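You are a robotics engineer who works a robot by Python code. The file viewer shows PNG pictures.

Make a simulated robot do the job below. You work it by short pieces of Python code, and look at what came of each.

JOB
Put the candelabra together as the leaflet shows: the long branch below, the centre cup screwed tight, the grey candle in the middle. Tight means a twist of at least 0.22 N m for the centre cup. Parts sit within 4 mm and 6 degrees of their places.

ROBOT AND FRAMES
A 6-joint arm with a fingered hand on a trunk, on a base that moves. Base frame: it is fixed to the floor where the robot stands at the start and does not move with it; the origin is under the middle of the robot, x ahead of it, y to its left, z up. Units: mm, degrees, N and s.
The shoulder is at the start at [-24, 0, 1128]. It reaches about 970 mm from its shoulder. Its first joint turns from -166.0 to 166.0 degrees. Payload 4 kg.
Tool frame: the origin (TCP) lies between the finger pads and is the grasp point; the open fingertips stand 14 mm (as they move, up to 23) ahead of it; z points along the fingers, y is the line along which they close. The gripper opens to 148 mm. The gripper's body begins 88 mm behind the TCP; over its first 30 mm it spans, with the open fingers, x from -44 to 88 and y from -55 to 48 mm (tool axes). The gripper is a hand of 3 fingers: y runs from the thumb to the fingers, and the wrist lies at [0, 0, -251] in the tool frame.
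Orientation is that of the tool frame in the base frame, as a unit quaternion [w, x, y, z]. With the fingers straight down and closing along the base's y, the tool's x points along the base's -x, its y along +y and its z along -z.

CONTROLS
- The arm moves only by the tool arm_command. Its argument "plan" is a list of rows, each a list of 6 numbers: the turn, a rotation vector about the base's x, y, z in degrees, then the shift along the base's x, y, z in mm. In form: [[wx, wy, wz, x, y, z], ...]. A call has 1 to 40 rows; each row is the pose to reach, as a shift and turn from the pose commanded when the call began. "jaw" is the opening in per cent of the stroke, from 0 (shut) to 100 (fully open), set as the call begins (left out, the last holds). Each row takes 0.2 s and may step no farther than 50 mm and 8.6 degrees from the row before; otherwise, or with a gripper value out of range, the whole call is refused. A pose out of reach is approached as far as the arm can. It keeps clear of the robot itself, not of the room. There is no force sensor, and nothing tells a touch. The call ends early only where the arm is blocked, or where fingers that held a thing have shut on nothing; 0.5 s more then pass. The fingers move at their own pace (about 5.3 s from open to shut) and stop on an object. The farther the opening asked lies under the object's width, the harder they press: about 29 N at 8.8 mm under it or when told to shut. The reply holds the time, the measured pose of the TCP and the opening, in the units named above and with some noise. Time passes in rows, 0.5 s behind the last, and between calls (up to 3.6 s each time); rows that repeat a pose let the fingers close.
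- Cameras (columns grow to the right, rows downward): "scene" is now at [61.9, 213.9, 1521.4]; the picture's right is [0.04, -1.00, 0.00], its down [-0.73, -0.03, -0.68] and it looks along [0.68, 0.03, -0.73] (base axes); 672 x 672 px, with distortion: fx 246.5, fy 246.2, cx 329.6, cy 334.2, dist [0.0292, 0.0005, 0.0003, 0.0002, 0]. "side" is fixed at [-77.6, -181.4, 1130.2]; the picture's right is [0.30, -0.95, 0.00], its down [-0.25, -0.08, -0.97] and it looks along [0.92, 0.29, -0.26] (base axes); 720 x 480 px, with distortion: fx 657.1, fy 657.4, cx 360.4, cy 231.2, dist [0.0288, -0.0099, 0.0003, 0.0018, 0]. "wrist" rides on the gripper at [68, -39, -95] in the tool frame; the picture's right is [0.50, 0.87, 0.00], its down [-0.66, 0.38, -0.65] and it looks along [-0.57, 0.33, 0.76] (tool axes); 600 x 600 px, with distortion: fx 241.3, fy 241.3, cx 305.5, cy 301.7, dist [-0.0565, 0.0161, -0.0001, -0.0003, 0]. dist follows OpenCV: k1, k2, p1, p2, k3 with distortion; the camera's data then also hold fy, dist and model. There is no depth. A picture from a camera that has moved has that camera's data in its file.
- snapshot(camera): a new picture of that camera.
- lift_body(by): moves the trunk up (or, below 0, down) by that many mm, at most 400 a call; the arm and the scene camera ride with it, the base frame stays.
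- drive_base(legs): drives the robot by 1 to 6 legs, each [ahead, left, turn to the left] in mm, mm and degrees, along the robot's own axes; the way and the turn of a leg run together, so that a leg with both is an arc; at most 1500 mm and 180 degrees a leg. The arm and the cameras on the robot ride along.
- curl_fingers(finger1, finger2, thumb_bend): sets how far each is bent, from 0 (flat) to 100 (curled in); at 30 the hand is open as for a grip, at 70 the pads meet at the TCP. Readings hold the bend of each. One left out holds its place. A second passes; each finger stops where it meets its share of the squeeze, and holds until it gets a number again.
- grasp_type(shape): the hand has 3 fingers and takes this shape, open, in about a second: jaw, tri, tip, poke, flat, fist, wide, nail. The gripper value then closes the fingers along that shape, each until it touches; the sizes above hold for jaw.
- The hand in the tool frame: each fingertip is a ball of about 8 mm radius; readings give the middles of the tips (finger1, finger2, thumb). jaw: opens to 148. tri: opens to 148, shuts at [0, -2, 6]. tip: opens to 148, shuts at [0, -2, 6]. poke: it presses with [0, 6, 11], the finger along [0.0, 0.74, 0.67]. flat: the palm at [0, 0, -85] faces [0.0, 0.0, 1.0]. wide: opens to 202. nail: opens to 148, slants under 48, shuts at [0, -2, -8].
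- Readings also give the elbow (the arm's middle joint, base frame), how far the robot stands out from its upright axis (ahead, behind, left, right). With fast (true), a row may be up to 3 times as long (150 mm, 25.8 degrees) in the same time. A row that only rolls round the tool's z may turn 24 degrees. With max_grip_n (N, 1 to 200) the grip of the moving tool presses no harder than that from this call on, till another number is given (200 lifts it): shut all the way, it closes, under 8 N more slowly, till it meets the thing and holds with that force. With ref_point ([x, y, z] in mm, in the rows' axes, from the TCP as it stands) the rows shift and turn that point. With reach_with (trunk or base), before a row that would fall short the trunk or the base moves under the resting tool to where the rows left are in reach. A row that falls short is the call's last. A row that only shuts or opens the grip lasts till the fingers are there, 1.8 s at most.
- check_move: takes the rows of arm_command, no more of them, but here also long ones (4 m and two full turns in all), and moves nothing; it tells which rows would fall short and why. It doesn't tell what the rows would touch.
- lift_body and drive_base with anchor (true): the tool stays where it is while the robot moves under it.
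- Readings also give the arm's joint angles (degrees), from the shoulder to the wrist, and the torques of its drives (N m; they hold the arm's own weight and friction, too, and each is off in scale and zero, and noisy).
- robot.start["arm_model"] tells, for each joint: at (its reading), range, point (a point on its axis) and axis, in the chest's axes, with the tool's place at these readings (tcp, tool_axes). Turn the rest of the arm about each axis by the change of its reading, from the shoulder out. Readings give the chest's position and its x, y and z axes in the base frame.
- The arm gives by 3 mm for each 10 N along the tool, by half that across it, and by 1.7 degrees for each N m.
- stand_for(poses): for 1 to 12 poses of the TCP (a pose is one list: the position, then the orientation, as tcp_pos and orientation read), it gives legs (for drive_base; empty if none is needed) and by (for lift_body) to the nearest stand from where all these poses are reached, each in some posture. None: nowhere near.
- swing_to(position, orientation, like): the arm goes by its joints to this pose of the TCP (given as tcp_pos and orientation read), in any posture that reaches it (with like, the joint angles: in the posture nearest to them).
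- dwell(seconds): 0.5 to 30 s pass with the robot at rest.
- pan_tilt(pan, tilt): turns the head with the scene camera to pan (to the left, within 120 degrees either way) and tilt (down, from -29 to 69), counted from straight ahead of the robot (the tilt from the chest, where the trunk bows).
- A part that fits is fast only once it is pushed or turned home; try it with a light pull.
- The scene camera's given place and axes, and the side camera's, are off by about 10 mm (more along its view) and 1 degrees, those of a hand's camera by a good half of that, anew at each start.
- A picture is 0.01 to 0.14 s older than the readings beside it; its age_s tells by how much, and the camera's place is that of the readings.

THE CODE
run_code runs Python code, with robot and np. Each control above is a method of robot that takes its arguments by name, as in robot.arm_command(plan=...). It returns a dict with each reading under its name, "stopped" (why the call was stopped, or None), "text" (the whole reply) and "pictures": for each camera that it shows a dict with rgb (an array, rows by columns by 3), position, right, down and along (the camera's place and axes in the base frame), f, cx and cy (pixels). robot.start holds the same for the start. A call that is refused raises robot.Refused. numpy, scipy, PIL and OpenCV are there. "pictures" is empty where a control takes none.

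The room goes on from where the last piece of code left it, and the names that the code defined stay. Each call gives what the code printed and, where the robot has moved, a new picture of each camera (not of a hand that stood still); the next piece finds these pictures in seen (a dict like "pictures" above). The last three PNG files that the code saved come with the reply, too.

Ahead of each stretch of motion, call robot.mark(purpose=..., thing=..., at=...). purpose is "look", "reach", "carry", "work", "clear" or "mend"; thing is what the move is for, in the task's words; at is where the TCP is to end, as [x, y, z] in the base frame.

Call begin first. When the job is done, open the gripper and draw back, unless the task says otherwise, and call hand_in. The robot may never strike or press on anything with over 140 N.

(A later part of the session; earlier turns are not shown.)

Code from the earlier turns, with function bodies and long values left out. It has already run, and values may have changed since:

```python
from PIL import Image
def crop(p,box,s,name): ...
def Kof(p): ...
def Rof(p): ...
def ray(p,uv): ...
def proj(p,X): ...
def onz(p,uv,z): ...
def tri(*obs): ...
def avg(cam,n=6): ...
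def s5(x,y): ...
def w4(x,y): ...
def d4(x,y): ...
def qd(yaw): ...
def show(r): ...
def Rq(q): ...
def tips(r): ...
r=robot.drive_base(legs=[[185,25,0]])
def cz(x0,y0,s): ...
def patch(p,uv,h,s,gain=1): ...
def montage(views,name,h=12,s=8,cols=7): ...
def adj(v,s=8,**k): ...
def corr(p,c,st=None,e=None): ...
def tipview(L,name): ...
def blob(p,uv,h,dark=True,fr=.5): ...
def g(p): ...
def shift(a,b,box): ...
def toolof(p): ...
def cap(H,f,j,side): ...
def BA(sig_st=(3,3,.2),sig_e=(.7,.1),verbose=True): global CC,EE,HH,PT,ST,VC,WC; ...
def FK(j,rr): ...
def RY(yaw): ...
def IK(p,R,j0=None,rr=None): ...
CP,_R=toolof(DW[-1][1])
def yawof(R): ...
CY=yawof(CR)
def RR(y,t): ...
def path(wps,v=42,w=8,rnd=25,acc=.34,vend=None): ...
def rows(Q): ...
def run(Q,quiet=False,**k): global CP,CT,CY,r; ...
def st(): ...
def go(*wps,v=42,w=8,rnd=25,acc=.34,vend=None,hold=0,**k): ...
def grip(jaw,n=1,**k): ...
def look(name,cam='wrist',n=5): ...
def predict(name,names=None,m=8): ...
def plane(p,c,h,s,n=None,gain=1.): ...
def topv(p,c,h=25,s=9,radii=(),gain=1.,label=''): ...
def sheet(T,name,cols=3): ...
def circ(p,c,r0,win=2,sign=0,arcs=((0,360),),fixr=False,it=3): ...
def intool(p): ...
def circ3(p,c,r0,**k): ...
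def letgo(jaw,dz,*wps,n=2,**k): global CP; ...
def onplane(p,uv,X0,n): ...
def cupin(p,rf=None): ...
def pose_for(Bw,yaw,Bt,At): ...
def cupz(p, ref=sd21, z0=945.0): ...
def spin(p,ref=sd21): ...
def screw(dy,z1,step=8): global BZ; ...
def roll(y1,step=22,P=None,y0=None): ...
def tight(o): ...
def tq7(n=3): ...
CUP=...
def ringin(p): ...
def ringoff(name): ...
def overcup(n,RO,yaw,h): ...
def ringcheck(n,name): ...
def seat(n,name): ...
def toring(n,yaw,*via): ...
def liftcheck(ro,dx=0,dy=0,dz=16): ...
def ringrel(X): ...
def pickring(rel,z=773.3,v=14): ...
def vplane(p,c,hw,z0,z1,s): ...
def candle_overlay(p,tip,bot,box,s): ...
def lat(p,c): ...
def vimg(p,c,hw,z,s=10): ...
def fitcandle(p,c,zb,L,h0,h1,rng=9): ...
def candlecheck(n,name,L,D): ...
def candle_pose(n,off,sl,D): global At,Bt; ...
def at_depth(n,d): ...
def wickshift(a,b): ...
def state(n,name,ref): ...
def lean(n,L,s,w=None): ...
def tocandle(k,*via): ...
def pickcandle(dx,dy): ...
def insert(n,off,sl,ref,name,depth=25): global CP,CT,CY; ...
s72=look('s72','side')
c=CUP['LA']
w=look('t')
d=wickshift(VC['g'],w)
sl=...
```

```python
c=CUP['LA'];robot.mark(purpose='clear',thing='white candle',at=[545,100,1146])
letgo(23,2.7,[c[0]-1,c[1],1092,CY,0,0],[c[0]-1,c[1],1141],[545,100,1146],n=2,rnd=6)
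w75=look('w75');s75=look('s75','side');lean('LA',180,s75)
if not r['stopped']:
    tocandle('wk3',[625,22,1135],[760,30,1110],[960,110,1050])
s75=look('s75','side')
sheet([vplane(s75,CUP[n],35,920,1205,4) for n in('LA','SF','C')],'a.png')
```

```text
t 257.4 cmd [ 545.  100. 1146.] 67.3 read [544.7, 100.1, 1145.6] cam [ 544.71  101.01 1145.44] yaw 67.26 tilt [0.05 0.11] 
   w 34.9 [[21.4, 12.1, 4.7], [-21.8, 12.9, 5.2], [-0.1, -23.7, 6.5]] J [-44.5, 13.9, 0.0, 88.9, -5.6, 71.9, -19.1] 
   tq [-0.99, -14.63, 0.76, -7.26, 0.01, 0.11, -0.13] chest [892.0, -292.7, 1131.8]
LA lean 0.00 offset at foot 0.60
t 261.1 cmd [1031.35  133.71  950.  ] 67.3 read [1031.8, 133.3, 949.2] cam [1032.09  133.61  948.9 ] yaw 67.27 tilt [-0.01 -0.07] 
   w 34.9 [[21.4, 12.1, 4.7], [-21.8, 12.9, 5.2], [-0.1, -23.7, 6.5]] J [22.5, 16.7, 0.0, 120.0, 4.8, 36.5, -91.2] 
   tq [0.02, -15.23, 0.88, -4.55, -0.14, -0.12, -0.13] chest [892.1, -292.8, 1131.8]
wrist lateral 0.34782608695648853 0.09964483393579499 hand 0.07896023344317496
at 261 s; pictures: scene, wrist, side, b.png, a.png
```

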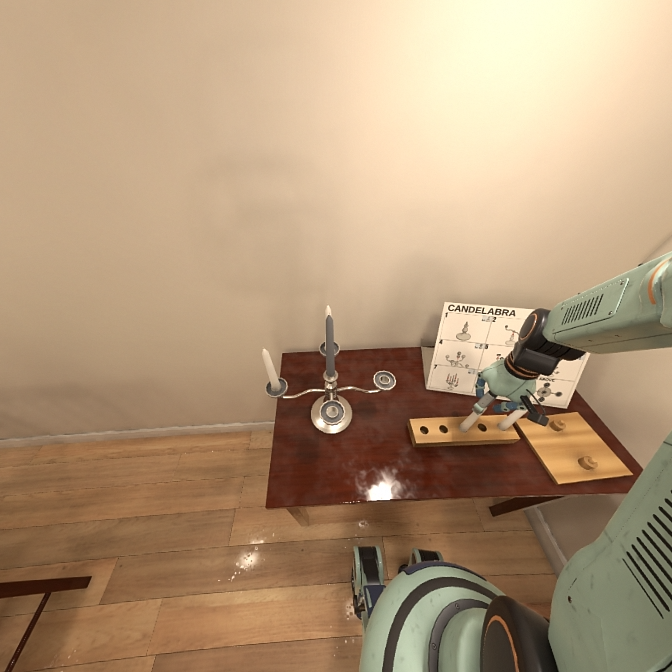

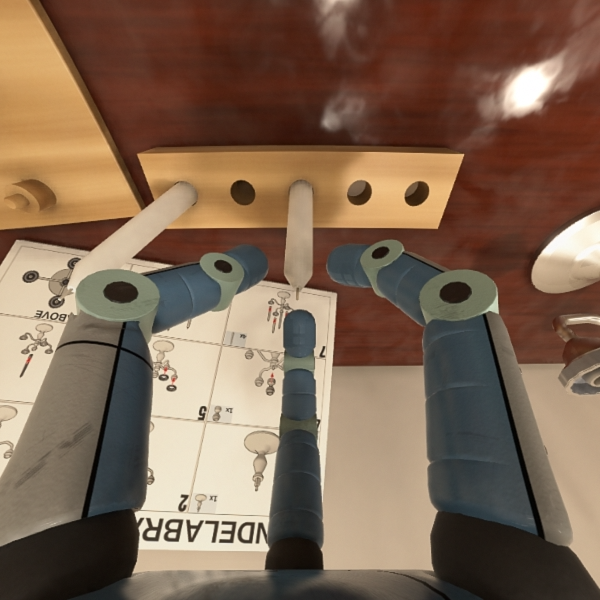

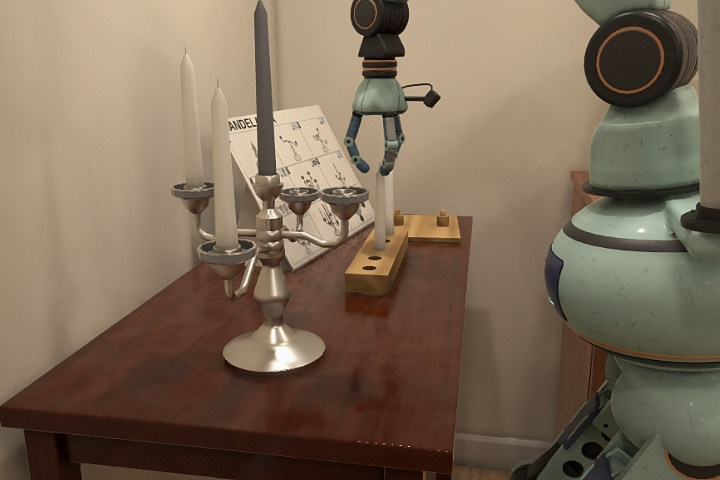

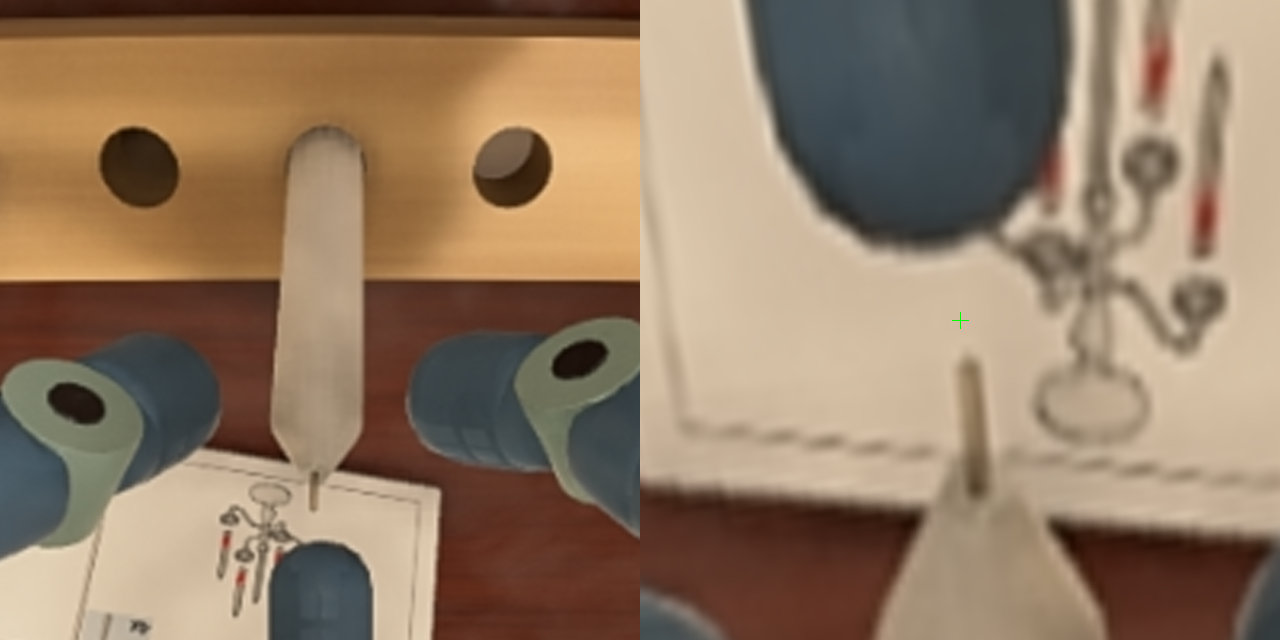

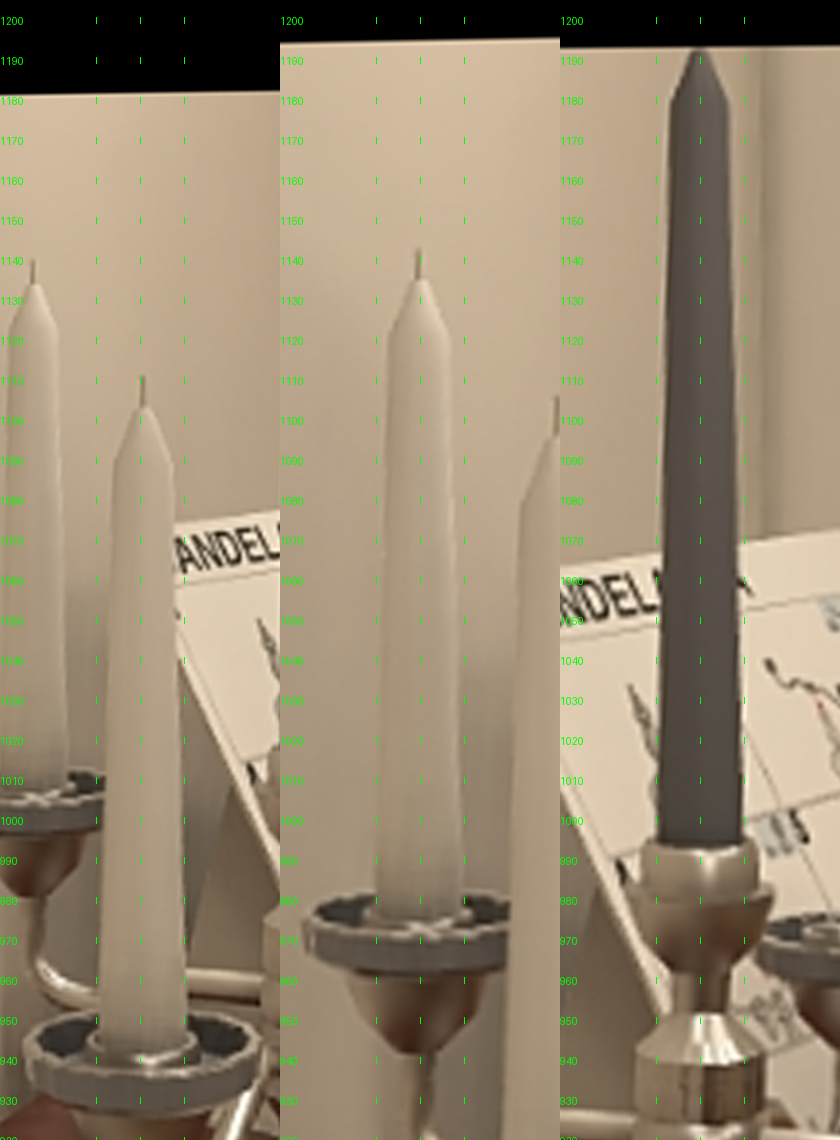

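```python
def pickcandle(dx,dy):
    go([CP[0]+dx,CP[1]+dy,900],v=18,vend=.3,quiet=True)
    grip(8.8,n=1);w=look('g');f=fitcandle(w,CP,766,180,35,104);print(f)
    return (not r['stopped']) and 14.3<r['grip_width']<24 and abs(np.degrees(f[2]))<2.5
if pickcandle(-1.1,-1.1):
    c=CUP['SN'];robot.mark(purpose='carry',thing='white candle',at=[658,71,1089])
    go([CP[0],CP[1],980],[960,105,1085,73],[800,62,1140,83],[c[0]+22,c[1]-4,1140,85],[c[0],c[1],1133],[c[0],c[1],1119],v=34,rnd=12,acc=.2,vend=.16)
    off,sl=candlecheck('SN','w76',180,134)
```

```text
t 263.7 cmd [1030.25  132.61  900.  ] 67.3 read [1031.1, 133.0, 900.2] cam [1031.87  133.03  900.17] yaw 67.23 tilt [0.06 0.06] 
   w 14.5 [[11.9, 7.3, 5.0], [-12.6, 6.5, 5.7], [0.0, -14.1, 5.2]] J [22.2, 22.7, 0.0, 121.3, 5.7, 29.2, -92.0] 
   tq [0.2, -15.5, 0.72, -4.07, -0.17, 0.03, -0.05] chest [892.1, -292.8, 1131.8]
(array([0.99, 0.1 ]), np.float64(1.7014492753622807), np.float64(-0.002898550724637671))
t 268.3 cmd [ 658.2   71.1 1119. ] 85.0 read [660.3, 70.5, 1118.3] cam [ 659.34   71.52 1118.59] yaw 84.76 tilt [-0.24 -0.28] 
   w 15.2 [[11.9, 7.3, 5.0], [-12.6, 6.5, 5.7], [0.0, -14.1, 5.2]] J [-35.1, 0.4, 0.0, 110.8, -4.4, 62.7, -45.7] 
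   tq [-0.48, -10.21, 0.6, -7.2, -0.06, 0.0, -0.19] chest [892.1, -292.8, 1131.8]
side 0.68 -0.44 wrist -1.15 0.85 cup in wrist 0.18 0.88 0.38 0.7
foot offset [-0.99 -1.06] lean [0.63 0.69]
at 268 s; pictures: scene, wrist, side, a.png
```

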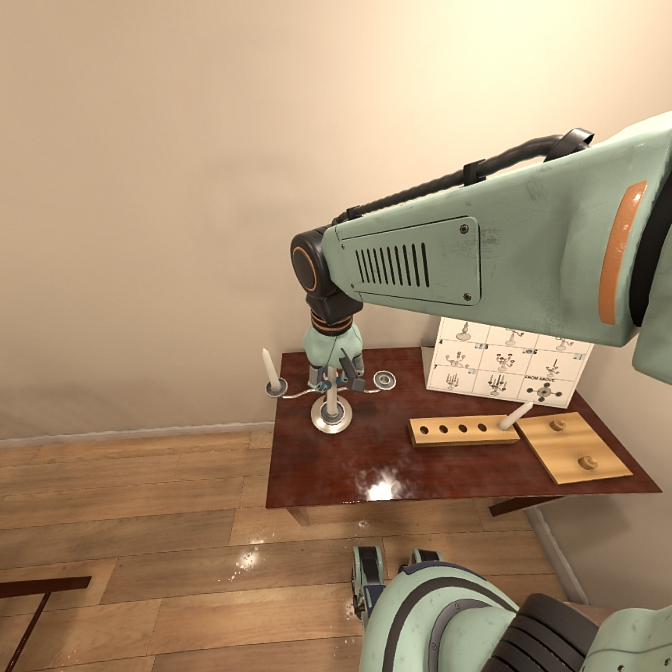

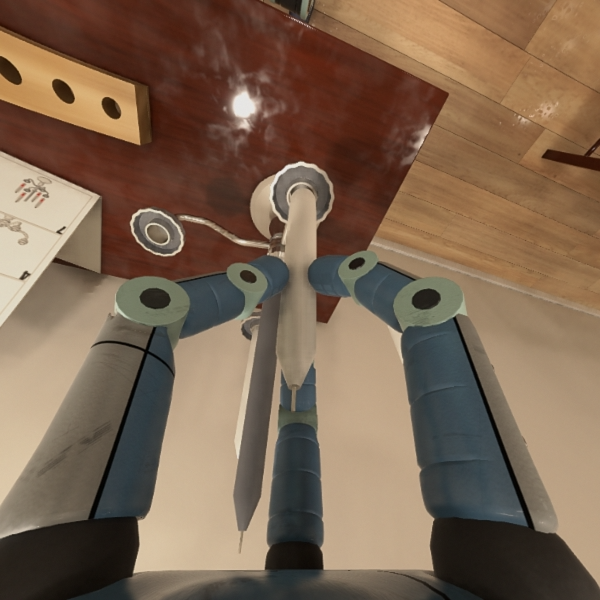

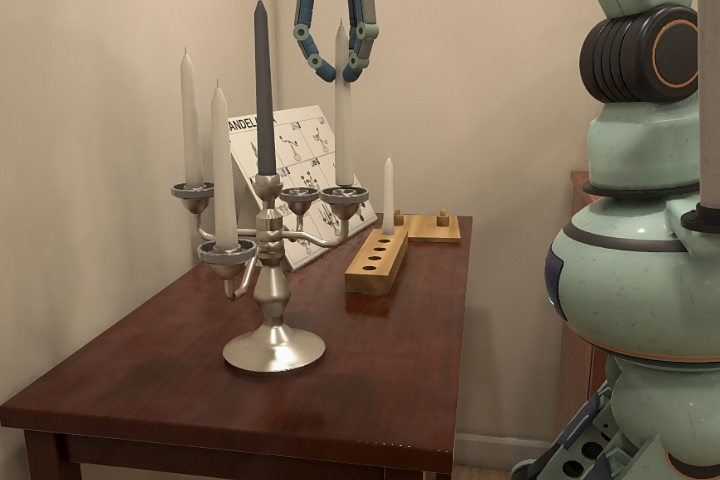

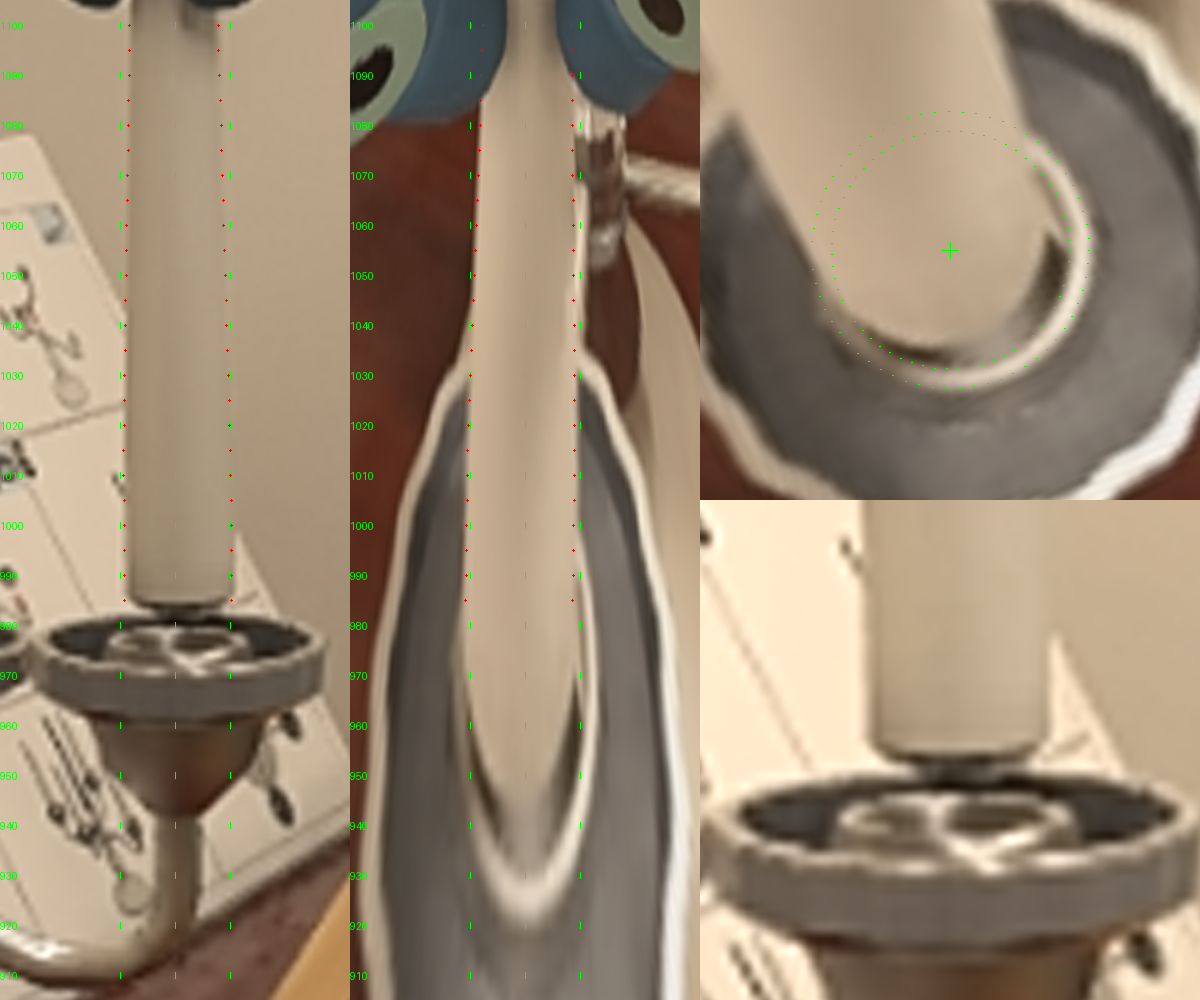

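```python
insert('SN',[-1.1,-.9],sl,'w76','w77',25.5)
```

```text
t 270.8 cmd [ 657.82   70.4  1085.41] 85.0 read [658.4, 71.5, 1088.2] cam [ 658.4    70.83 1087.84] yaw 84.70 tilt [0.61 0.87] 
   w 16.7 [[11.9, 7.3, 5.0], [-12.4, 6.6, 4.3], [0.0, -12.8, 4.9]] J [-35.7, 2.3, 0.0, 114.2, -6.4, 57.2, -43.5] 
   tq [-0.71, -8.91, 0.5, -4.72, -0.11, -0.18, -0.14] chest [892.2, -293.0, 1131.8]
depth by hand 22.9 give 2.6 candle in hand px [-0.32  3.5 ] foot [-0.01 -0.01] LA cup [-0.06  0.13]
at 271 s; pictures: scene, wrist, side, a.png
```

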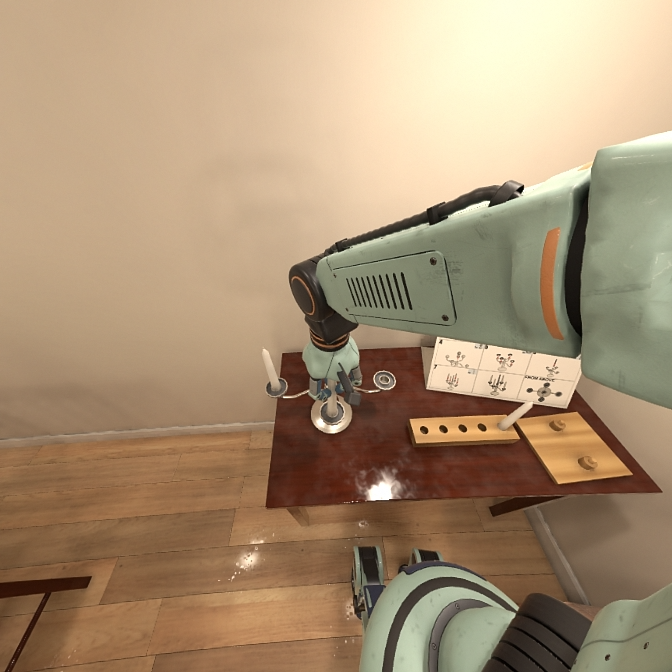

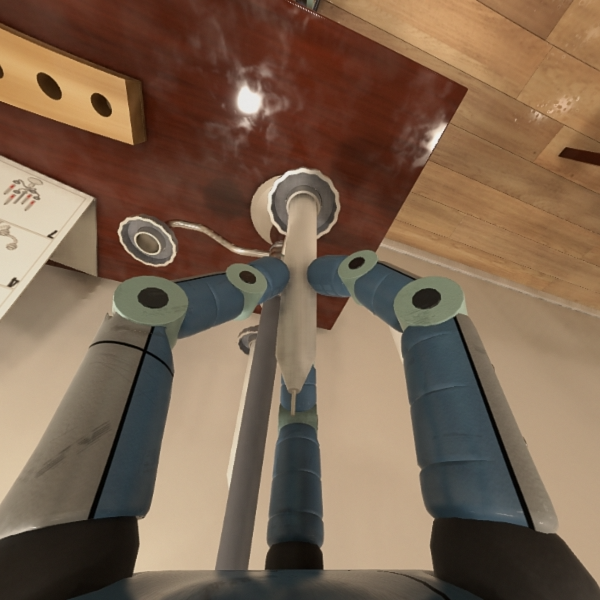

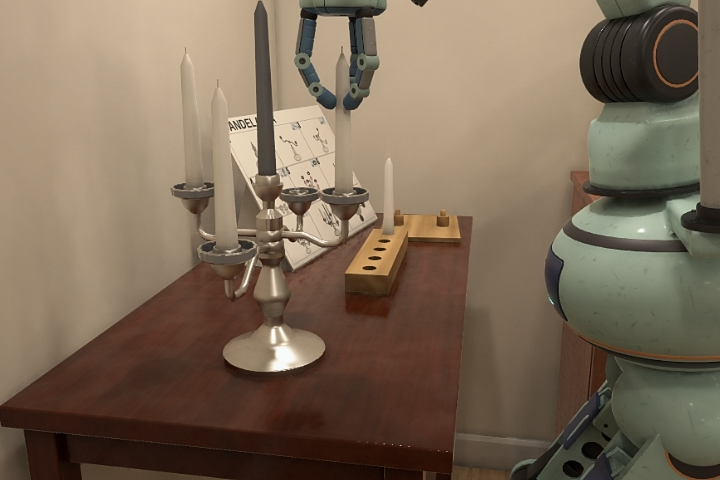

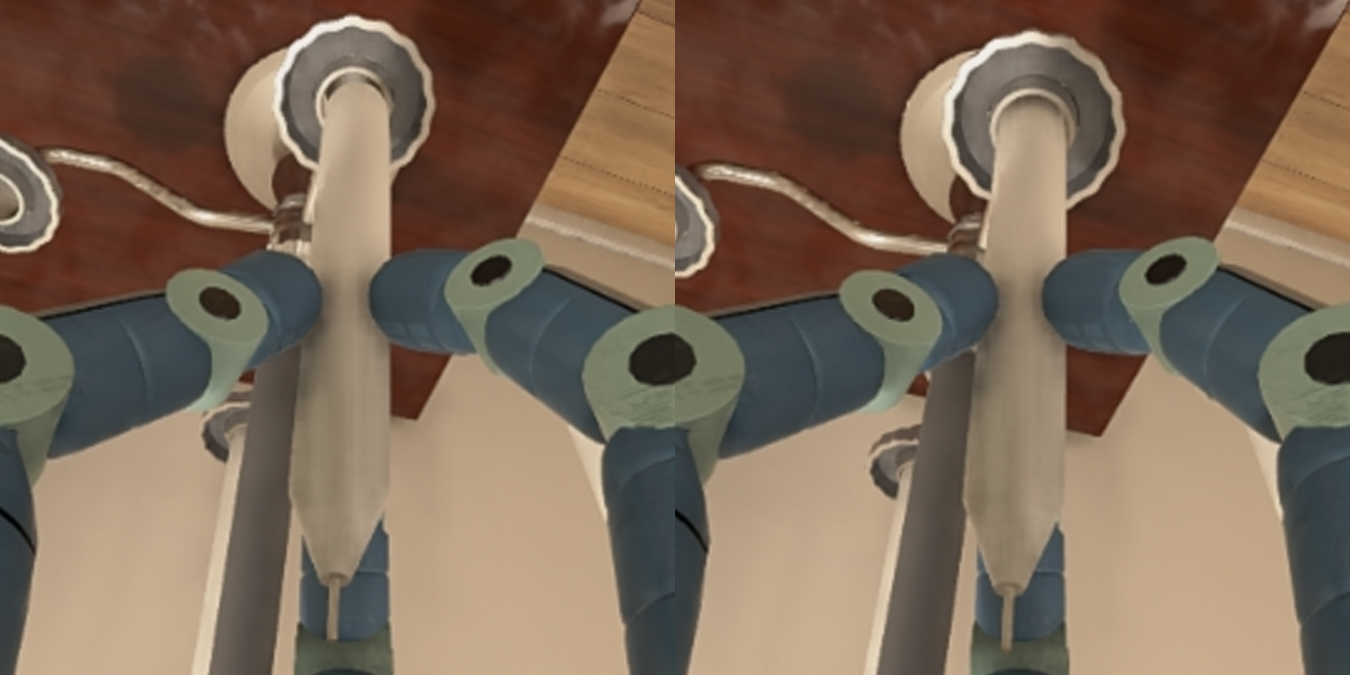

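```python
c=CUP['SN']; robot.mark(purpose='clear',thing='white candle',at=[715,60,1182]); letgo(23,2.6,[c[0]-1,c[1],1125,CY,0,0],[c[0]-1,c[1],1173],[715,60,1182],n=2,rnd=7)
s=look('s','side')
for n,L in [('SN',180),('SF',180),('LA',180),('C',220)]: lean(n,L,s)
sheet([vplane(s,CUP[n],35,920,1205,4) for n in ['LA','SF','C','SN','LB']],'a.png')
print(PT['wk5'])
```

```text
t 272.8 cmd [ 715.   60. 1182.] 85.0 read [716.9, 60.6, 1182.7] cam [ 716.79   61.05 1182.34] yaw 84.71 tilt [-0.18  0.02] 
   w 33.3 [[20.3, 11.8, 5.7], [-21.9, 12.4, 5.8], [-0.4, -24.1, 5.3]] J [-29.3, -8.7, 0.0, 109.9, -3.7, 72.1, -52.3] 
   tq [-0.77, -7.58, 0.34, -7.15, -0.07, 0.12, -0.15] chest [892.2, -292.9, 1131.8]
SN lean 0.09 offset at foot -0.05
SF lean 0.09 offset at foot -1.05
LA lean 0.00 offset at foot 0.60
C lean 0.00 offset at foot -0.20
[1142.9   146.8   953.26]
at 273 s; pictures: scene, wrist, side
```

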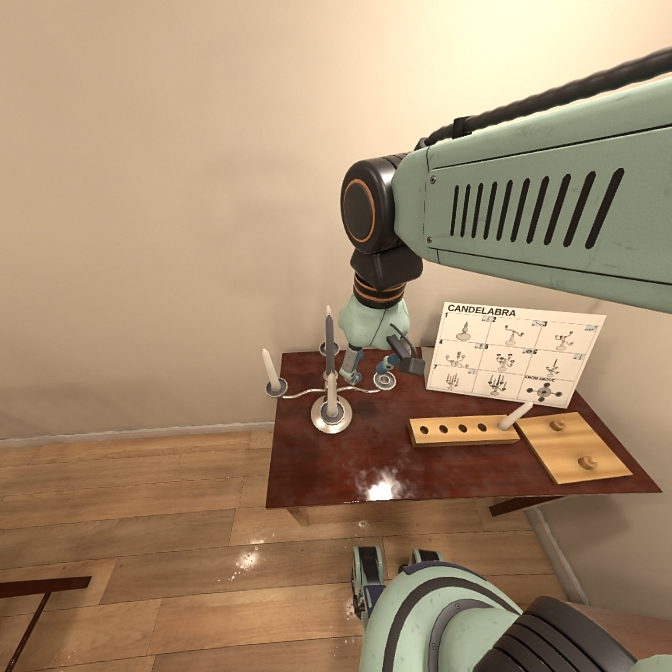

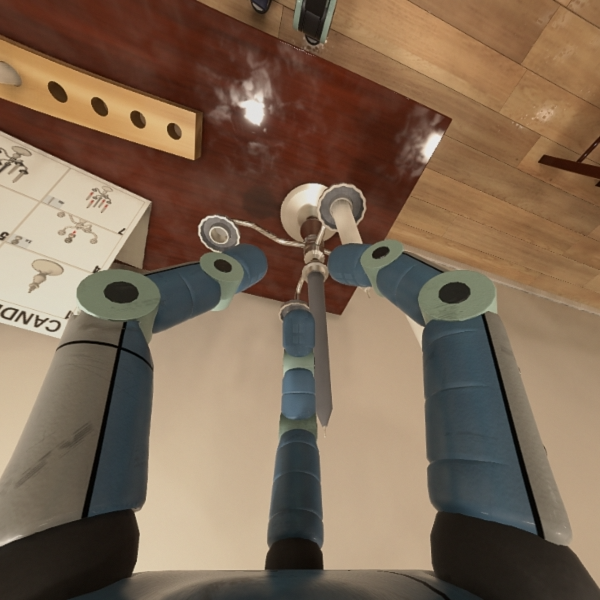

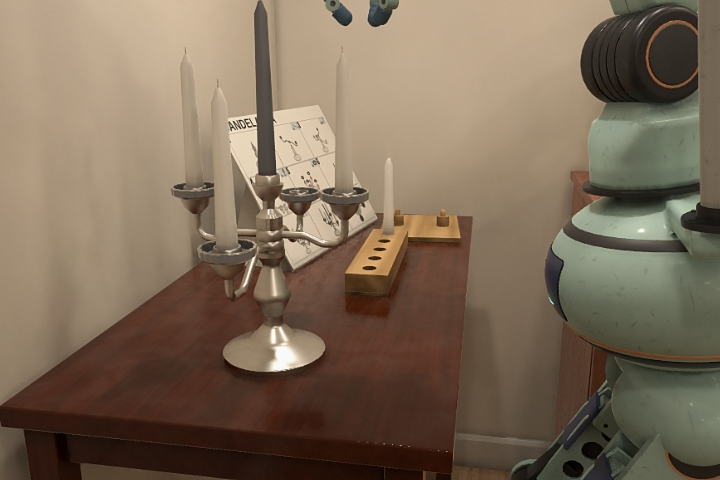

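```python
import os
print(os.getcwd())
tocandle('wk5',[850,70,1160,78],[1080,130,1060,68])
```

```text
/workdir/runs/start0
t 276.5 cmd [1142.2  147.4  950. ] 67.3 read [1143.5, 148.0, 950.0] cam [1143.58  148.83  950.63] yaw 67.44 tilt [-0.06  0.02] 
   w 33.3 [[20.3, 11.8, 5.7], [-21.9, 12.4, 5.8], [-0.4, -24.1, 5.3]] J [34.8, 24.1, 0.0, 107.7, 6.3, 42.2, -104.5] 
   tq [0.94, -16.51, 0.61, -5.33, -0.06, -0.13, -0.23] chest [892.0, -292.8, 1131.8]
wrist lateral 0.9478260869564863 0.09964483393579499 hand 0.8770675649352928
at 276 s; pictures: scene, wrist, side, b.png
```

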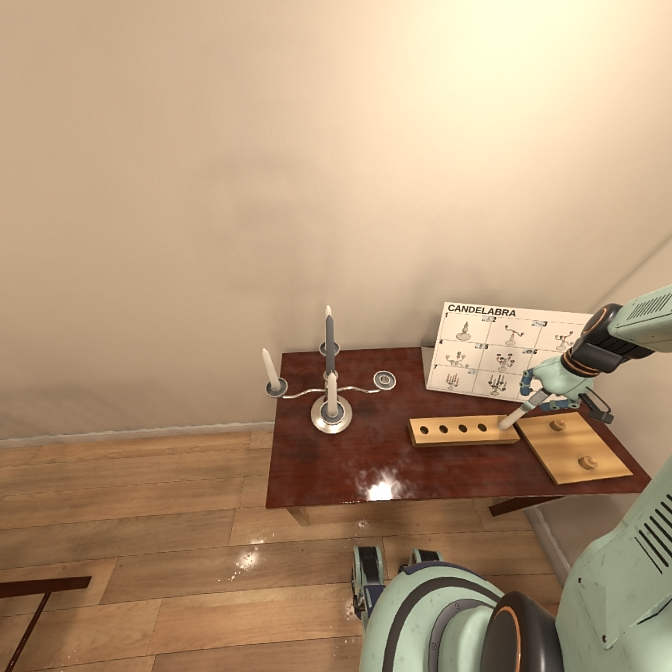

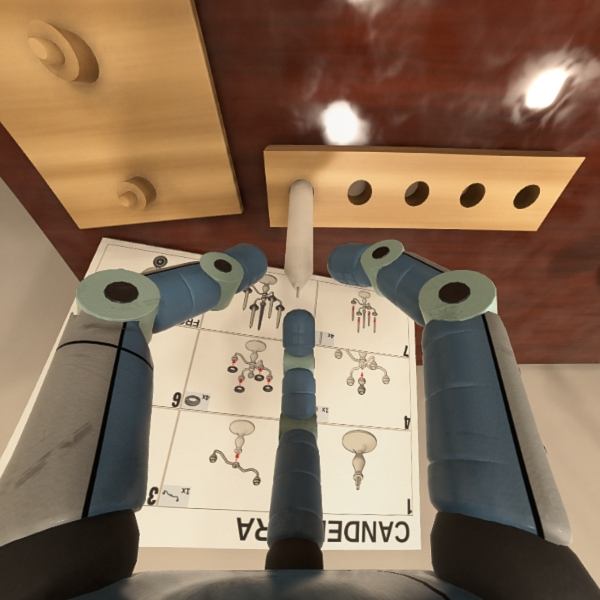

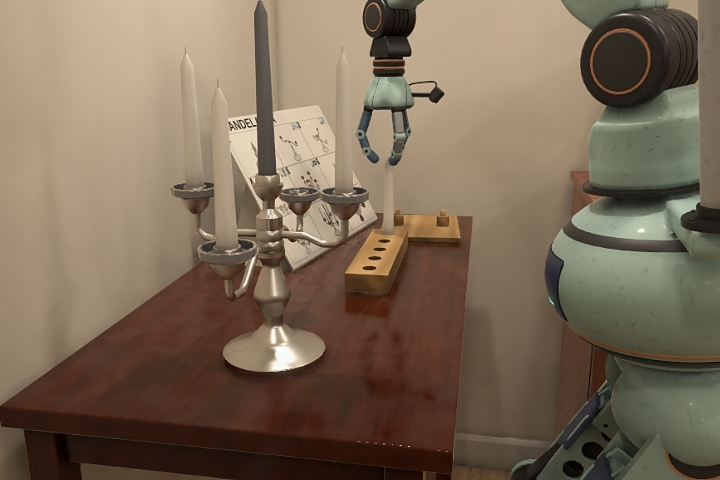

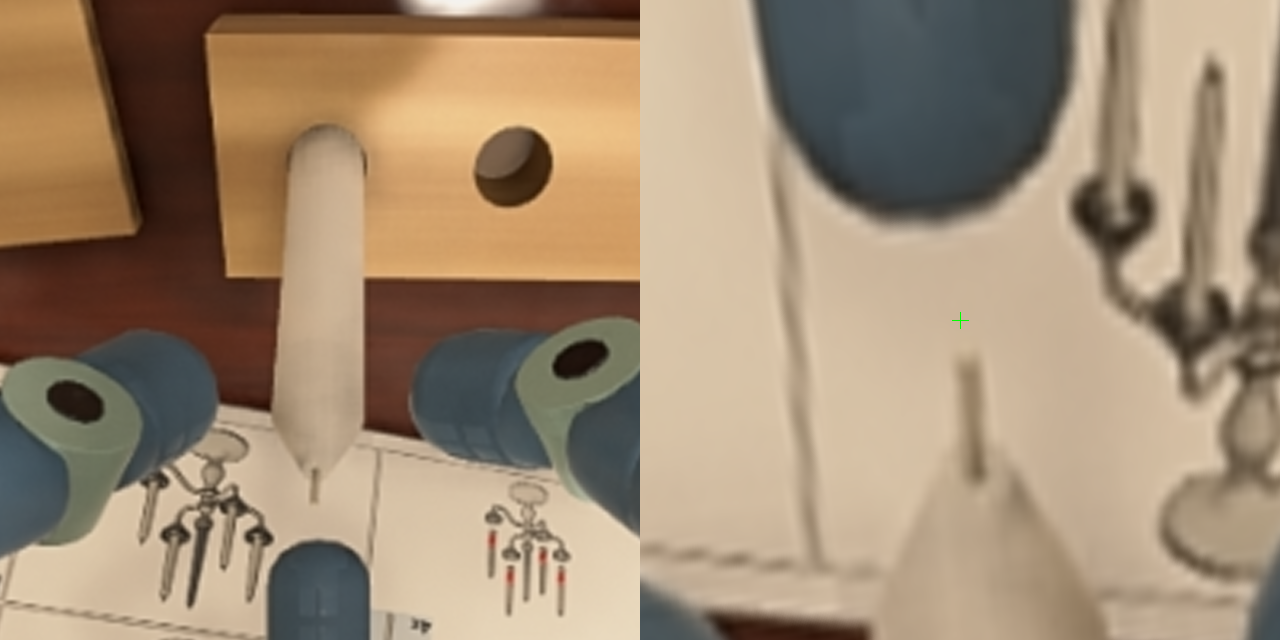

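```python
ok=pickcandle(-1.2,-1.0);print(ok)
if ok:
    c=CUP['LB']
    robot.mark(purpose='carry',thing='white candle',at=[float(c[0]),float(c[1]),float(c[2]-22+134)])
    go([CP[0],CP[1],980],[1050,140,1085],[c[0]+22,c[1]-3,1108],[c[0],c[1],1100],[c[0],c[1],1087],v=34,rnd=12,acc=.2,vend=.16)
    off,sl=candlecheck('LB','w79',180,134)
```

```text
t 279.2 cmd [1141.   146.4  900. ] 67.3 read [1142.2, 146.6, 899.7] cam [1141.88  147.03  899.95] yaw 67.54 tilt [ 0.02 -0.03] 
   w 17.4 [[11.7, 6.3, 3.9], [-12.6, 7.1, 4.3], [0.0, -14.3, 5.3]] J [34.3, 29.3, 0.0, 109.0, 7.2, 35.6, -105.1] 
   tq [0.9, -17.52, 0.62, -4.92, -0.14, 0.04, -0.09] chest [892.1, -292.7, 1131.8]
(array([1. , 0.1]), np.float64(0.5971014492753283), np.float64(0.005797101449275342))
True
t 283.4 cmd [ 791.2  185.7 1087. ] 67.3 read [791.4, 185.4, 1085.6] cam [ 792.35  187.04 1086.68] yaw 67.54 tilt [ 0.12 -0.14] 
   w 17.3 [[11.7, 6.3, 3.9], [-12.6, 7.1, 4.3], [0.0, -14.3, 5.3]] J [-10.9, 8.7, 0.0, 104.0, -1.7, 60.1, -53.5] 
   tq [-0.42, -14.52, 0.37, -6.26, -0.02, -0.06, -0.18] chest [892.1, -292.7, 1131.8]
side 0.38 0.11 wrist 0.29 0.61 cup in wrist 0.23 0.94 0.15 0.62
foot offset [ 0.1  -0.37] lean [0.6  0.14]
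at 283 s; pictures: scene, wrist, side, a.png
```

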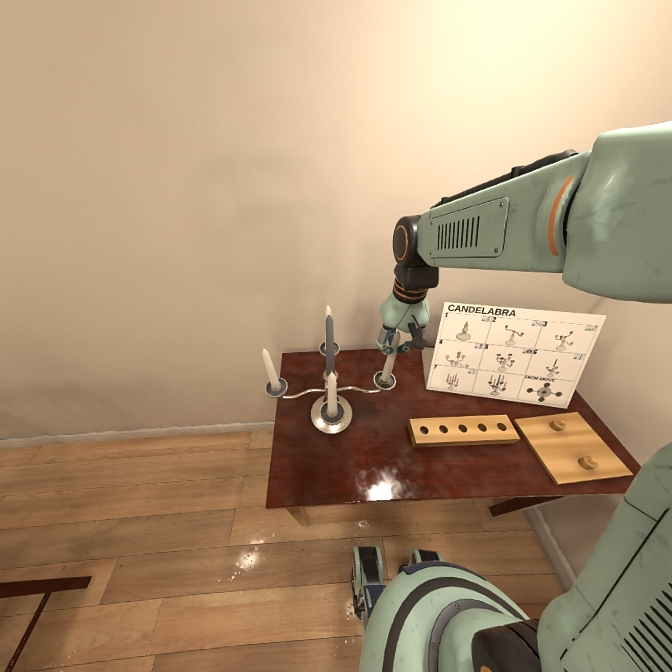

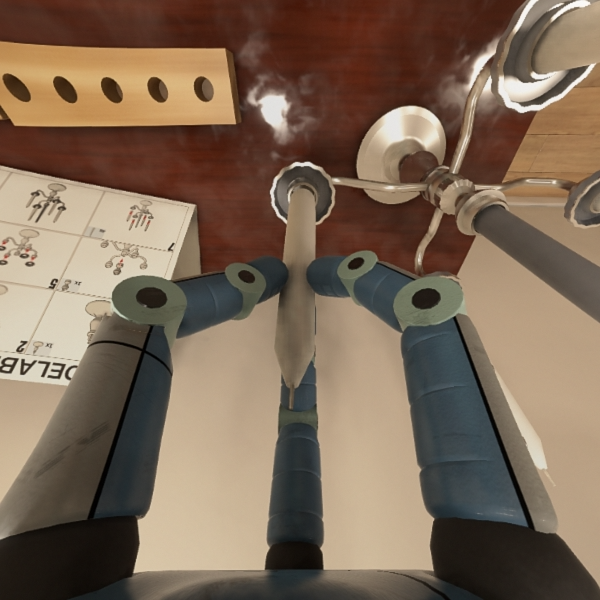

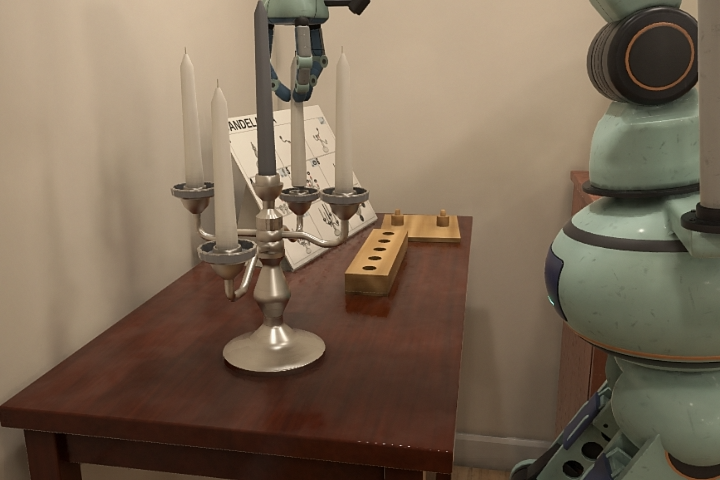

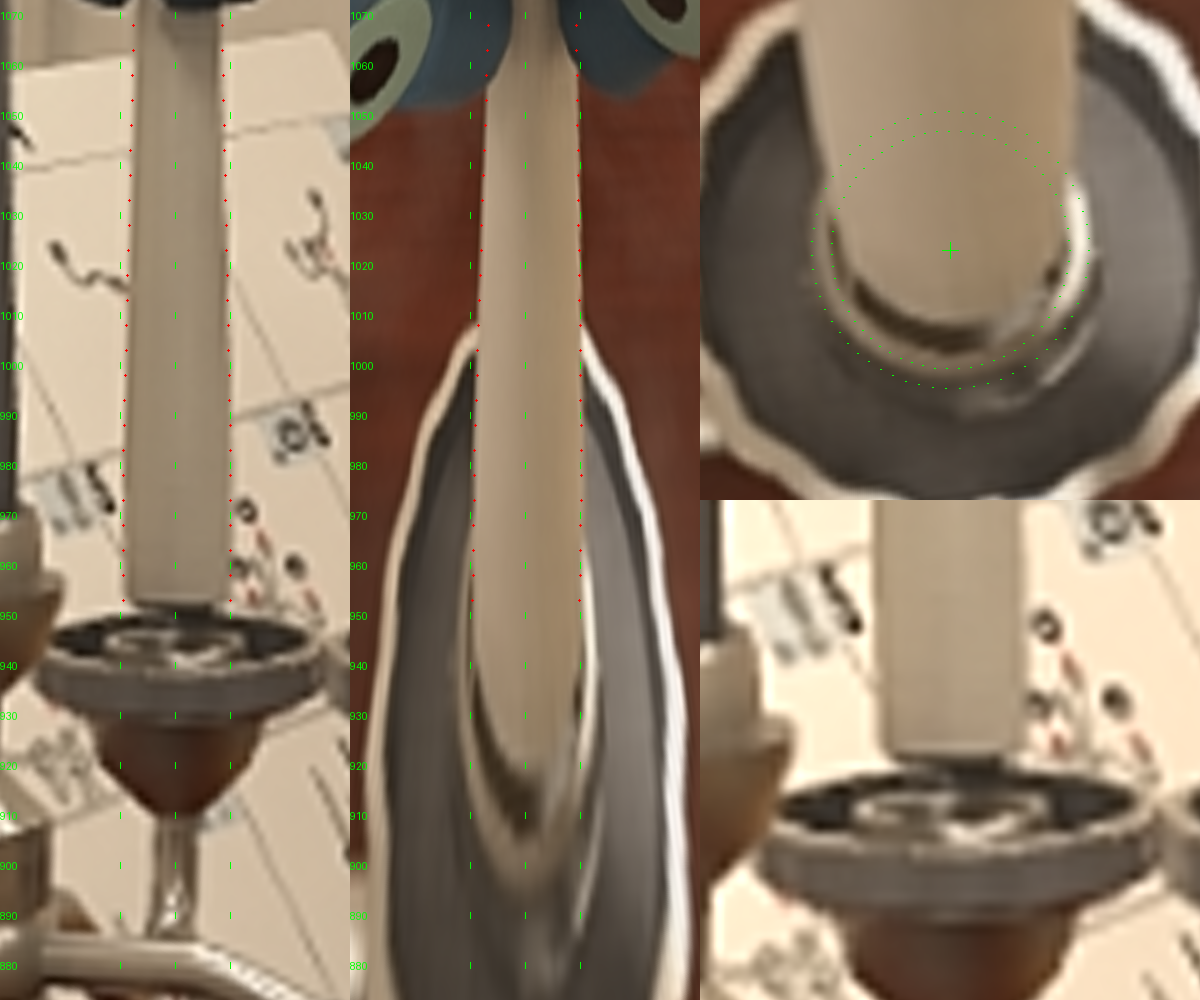

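```python
insert('LB',[0.1,-0.15],sl,'w79','w80',25.5)
```

```text
t 285.6 cmd [ 789.7   185.53 1053.69] 67.3 read [790.8, 185.4, 1056.3] cam [ 790.29  187.88 1056.18] yaw 66.98 tilt [0.61 0.13] 
   w 17.6 [[11.7, 6.3, 3.9], [-12.6, 7.1, 4.3], [0.0, -14.3, 5.3]] J [-11.3, 10.9, 0.0, 106.3, -2.5, 55.5, -52.1] 
   tq [-0.37, -11.09, 0.76, -4.45, -0.15, -0.18, -0.08] chest [892.2, -293.1, 1131.9]
depth by hand 23.0 give 2.5 candle in hand px [-0.05  1.07] foot [-0.06  0.04] LA cup [ 0.15 -0.01]
at 286 s; pictures: scene, wrist, side, a.png
```

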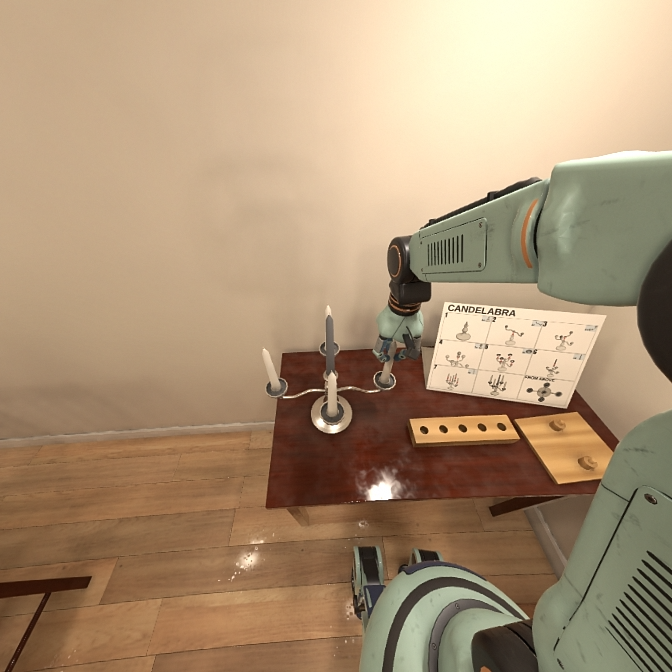

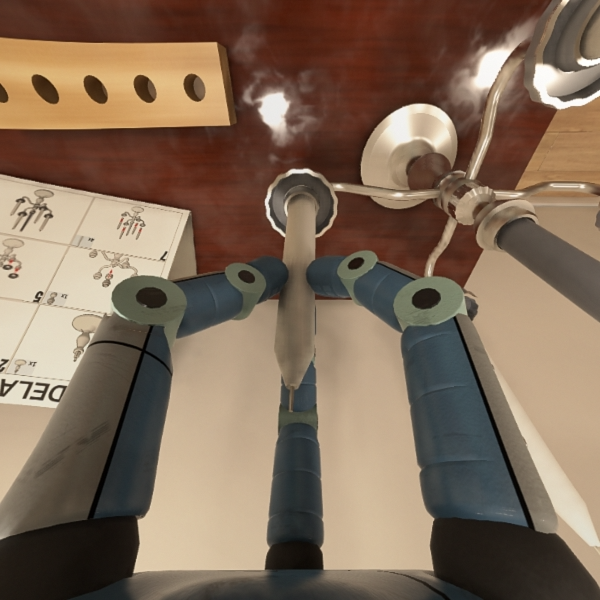

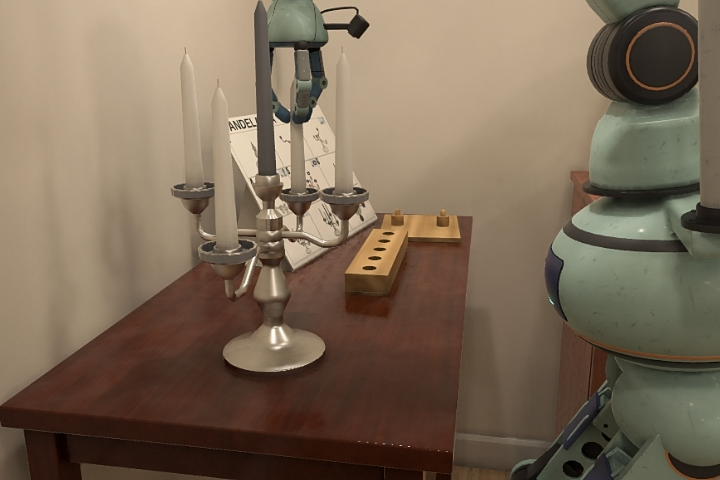

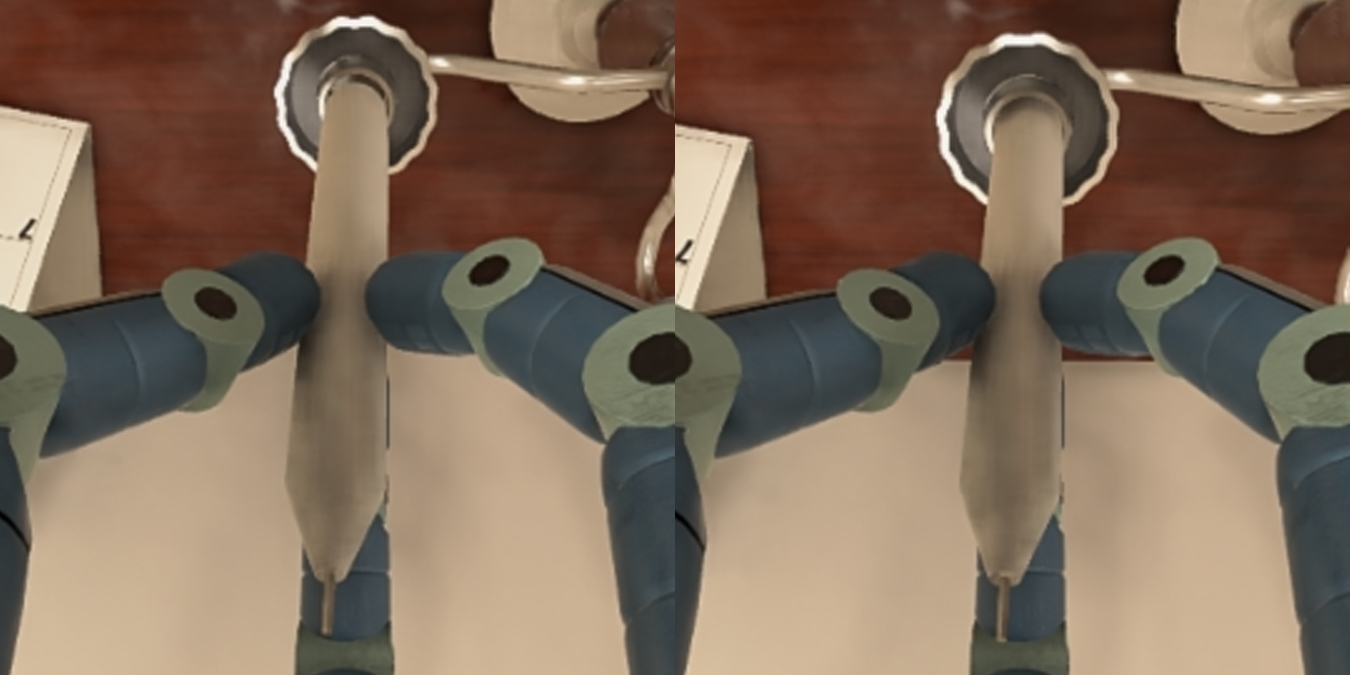

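```python
c=CUP['LB']; robot.mark(purpose='clear',thing='white candle',at=[1000,90,1170])
letgo(23,2.6,[c[0]-1,c[1],1092,CY,0,0],[c[0]-1,c[1],1150],n=2,rnd=6)
if not r['stopped']:
    go([840,170,1165],[1000,90,1170],v=30,rnd=20,jaw=100)
s=look('s','side')
for n,L in [('SN',180),('SF',180),('LA',180),('LB',180),('C',220)]: lean(n,L,s)
Image.fromarray(np.hstack([vplane(s,CUP[n],35,900,1210,4) for n in ['LA','SF','C','SN','LB']])).save('final.png')
```

```text
t 287.4 cmd [ 790.2  185.7 1150. ] 67.3 read [789.6, 186.7, 1150.2] cam [ 789.88  187.2  1150.71] yaw 66.98 tilt [0.11 0.02] 
   w 35.4 [[22.4, 13.2, 5.1], [-22.1, 13.3, 5.8], [-0.4, -24.8, 5.2]] J [-11.3, 5.7, 0.0, 97.0, -1.6, 69.9, -53.0] 
   tq [-0.3, -13.05, 0.75, -7.23, -0.14, 0.13, -0.13] chest [892.1, -292.8, 1131.8]
t 289.9 cmd [1000.   90. 1170.] 67.3 read [1000.3, 90.0, 1169.5] cam [1000.78   91.39 1169.51] yaw 66.99 tilt [-0.07  0.07] 
   w 147.1 [[71.5, 41.3, 6.4], [-70.2, 41.5, 5.8], [-0.2, -81.8, 4.5]] J [22.0, -8.0, 0.0, 111.0, 3.0, 70.0, -87.6] 
   tq [-0.66, -8.34, 0.78, -6.83, -0.11, 0.13, -0.11] chest [892.1, -292.8, 1131.8]
SN lean 0.18 offset at foot -0.10
SF lean 0.00 offset at foot -0.40
LA lean 0.09 offset at foot 0.95
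LB lean -0.18 offset at foot -0.30
C lean 0.00 offset at foot -0.20
at 290 s; pictures: scene, wrist, side, final.png
```

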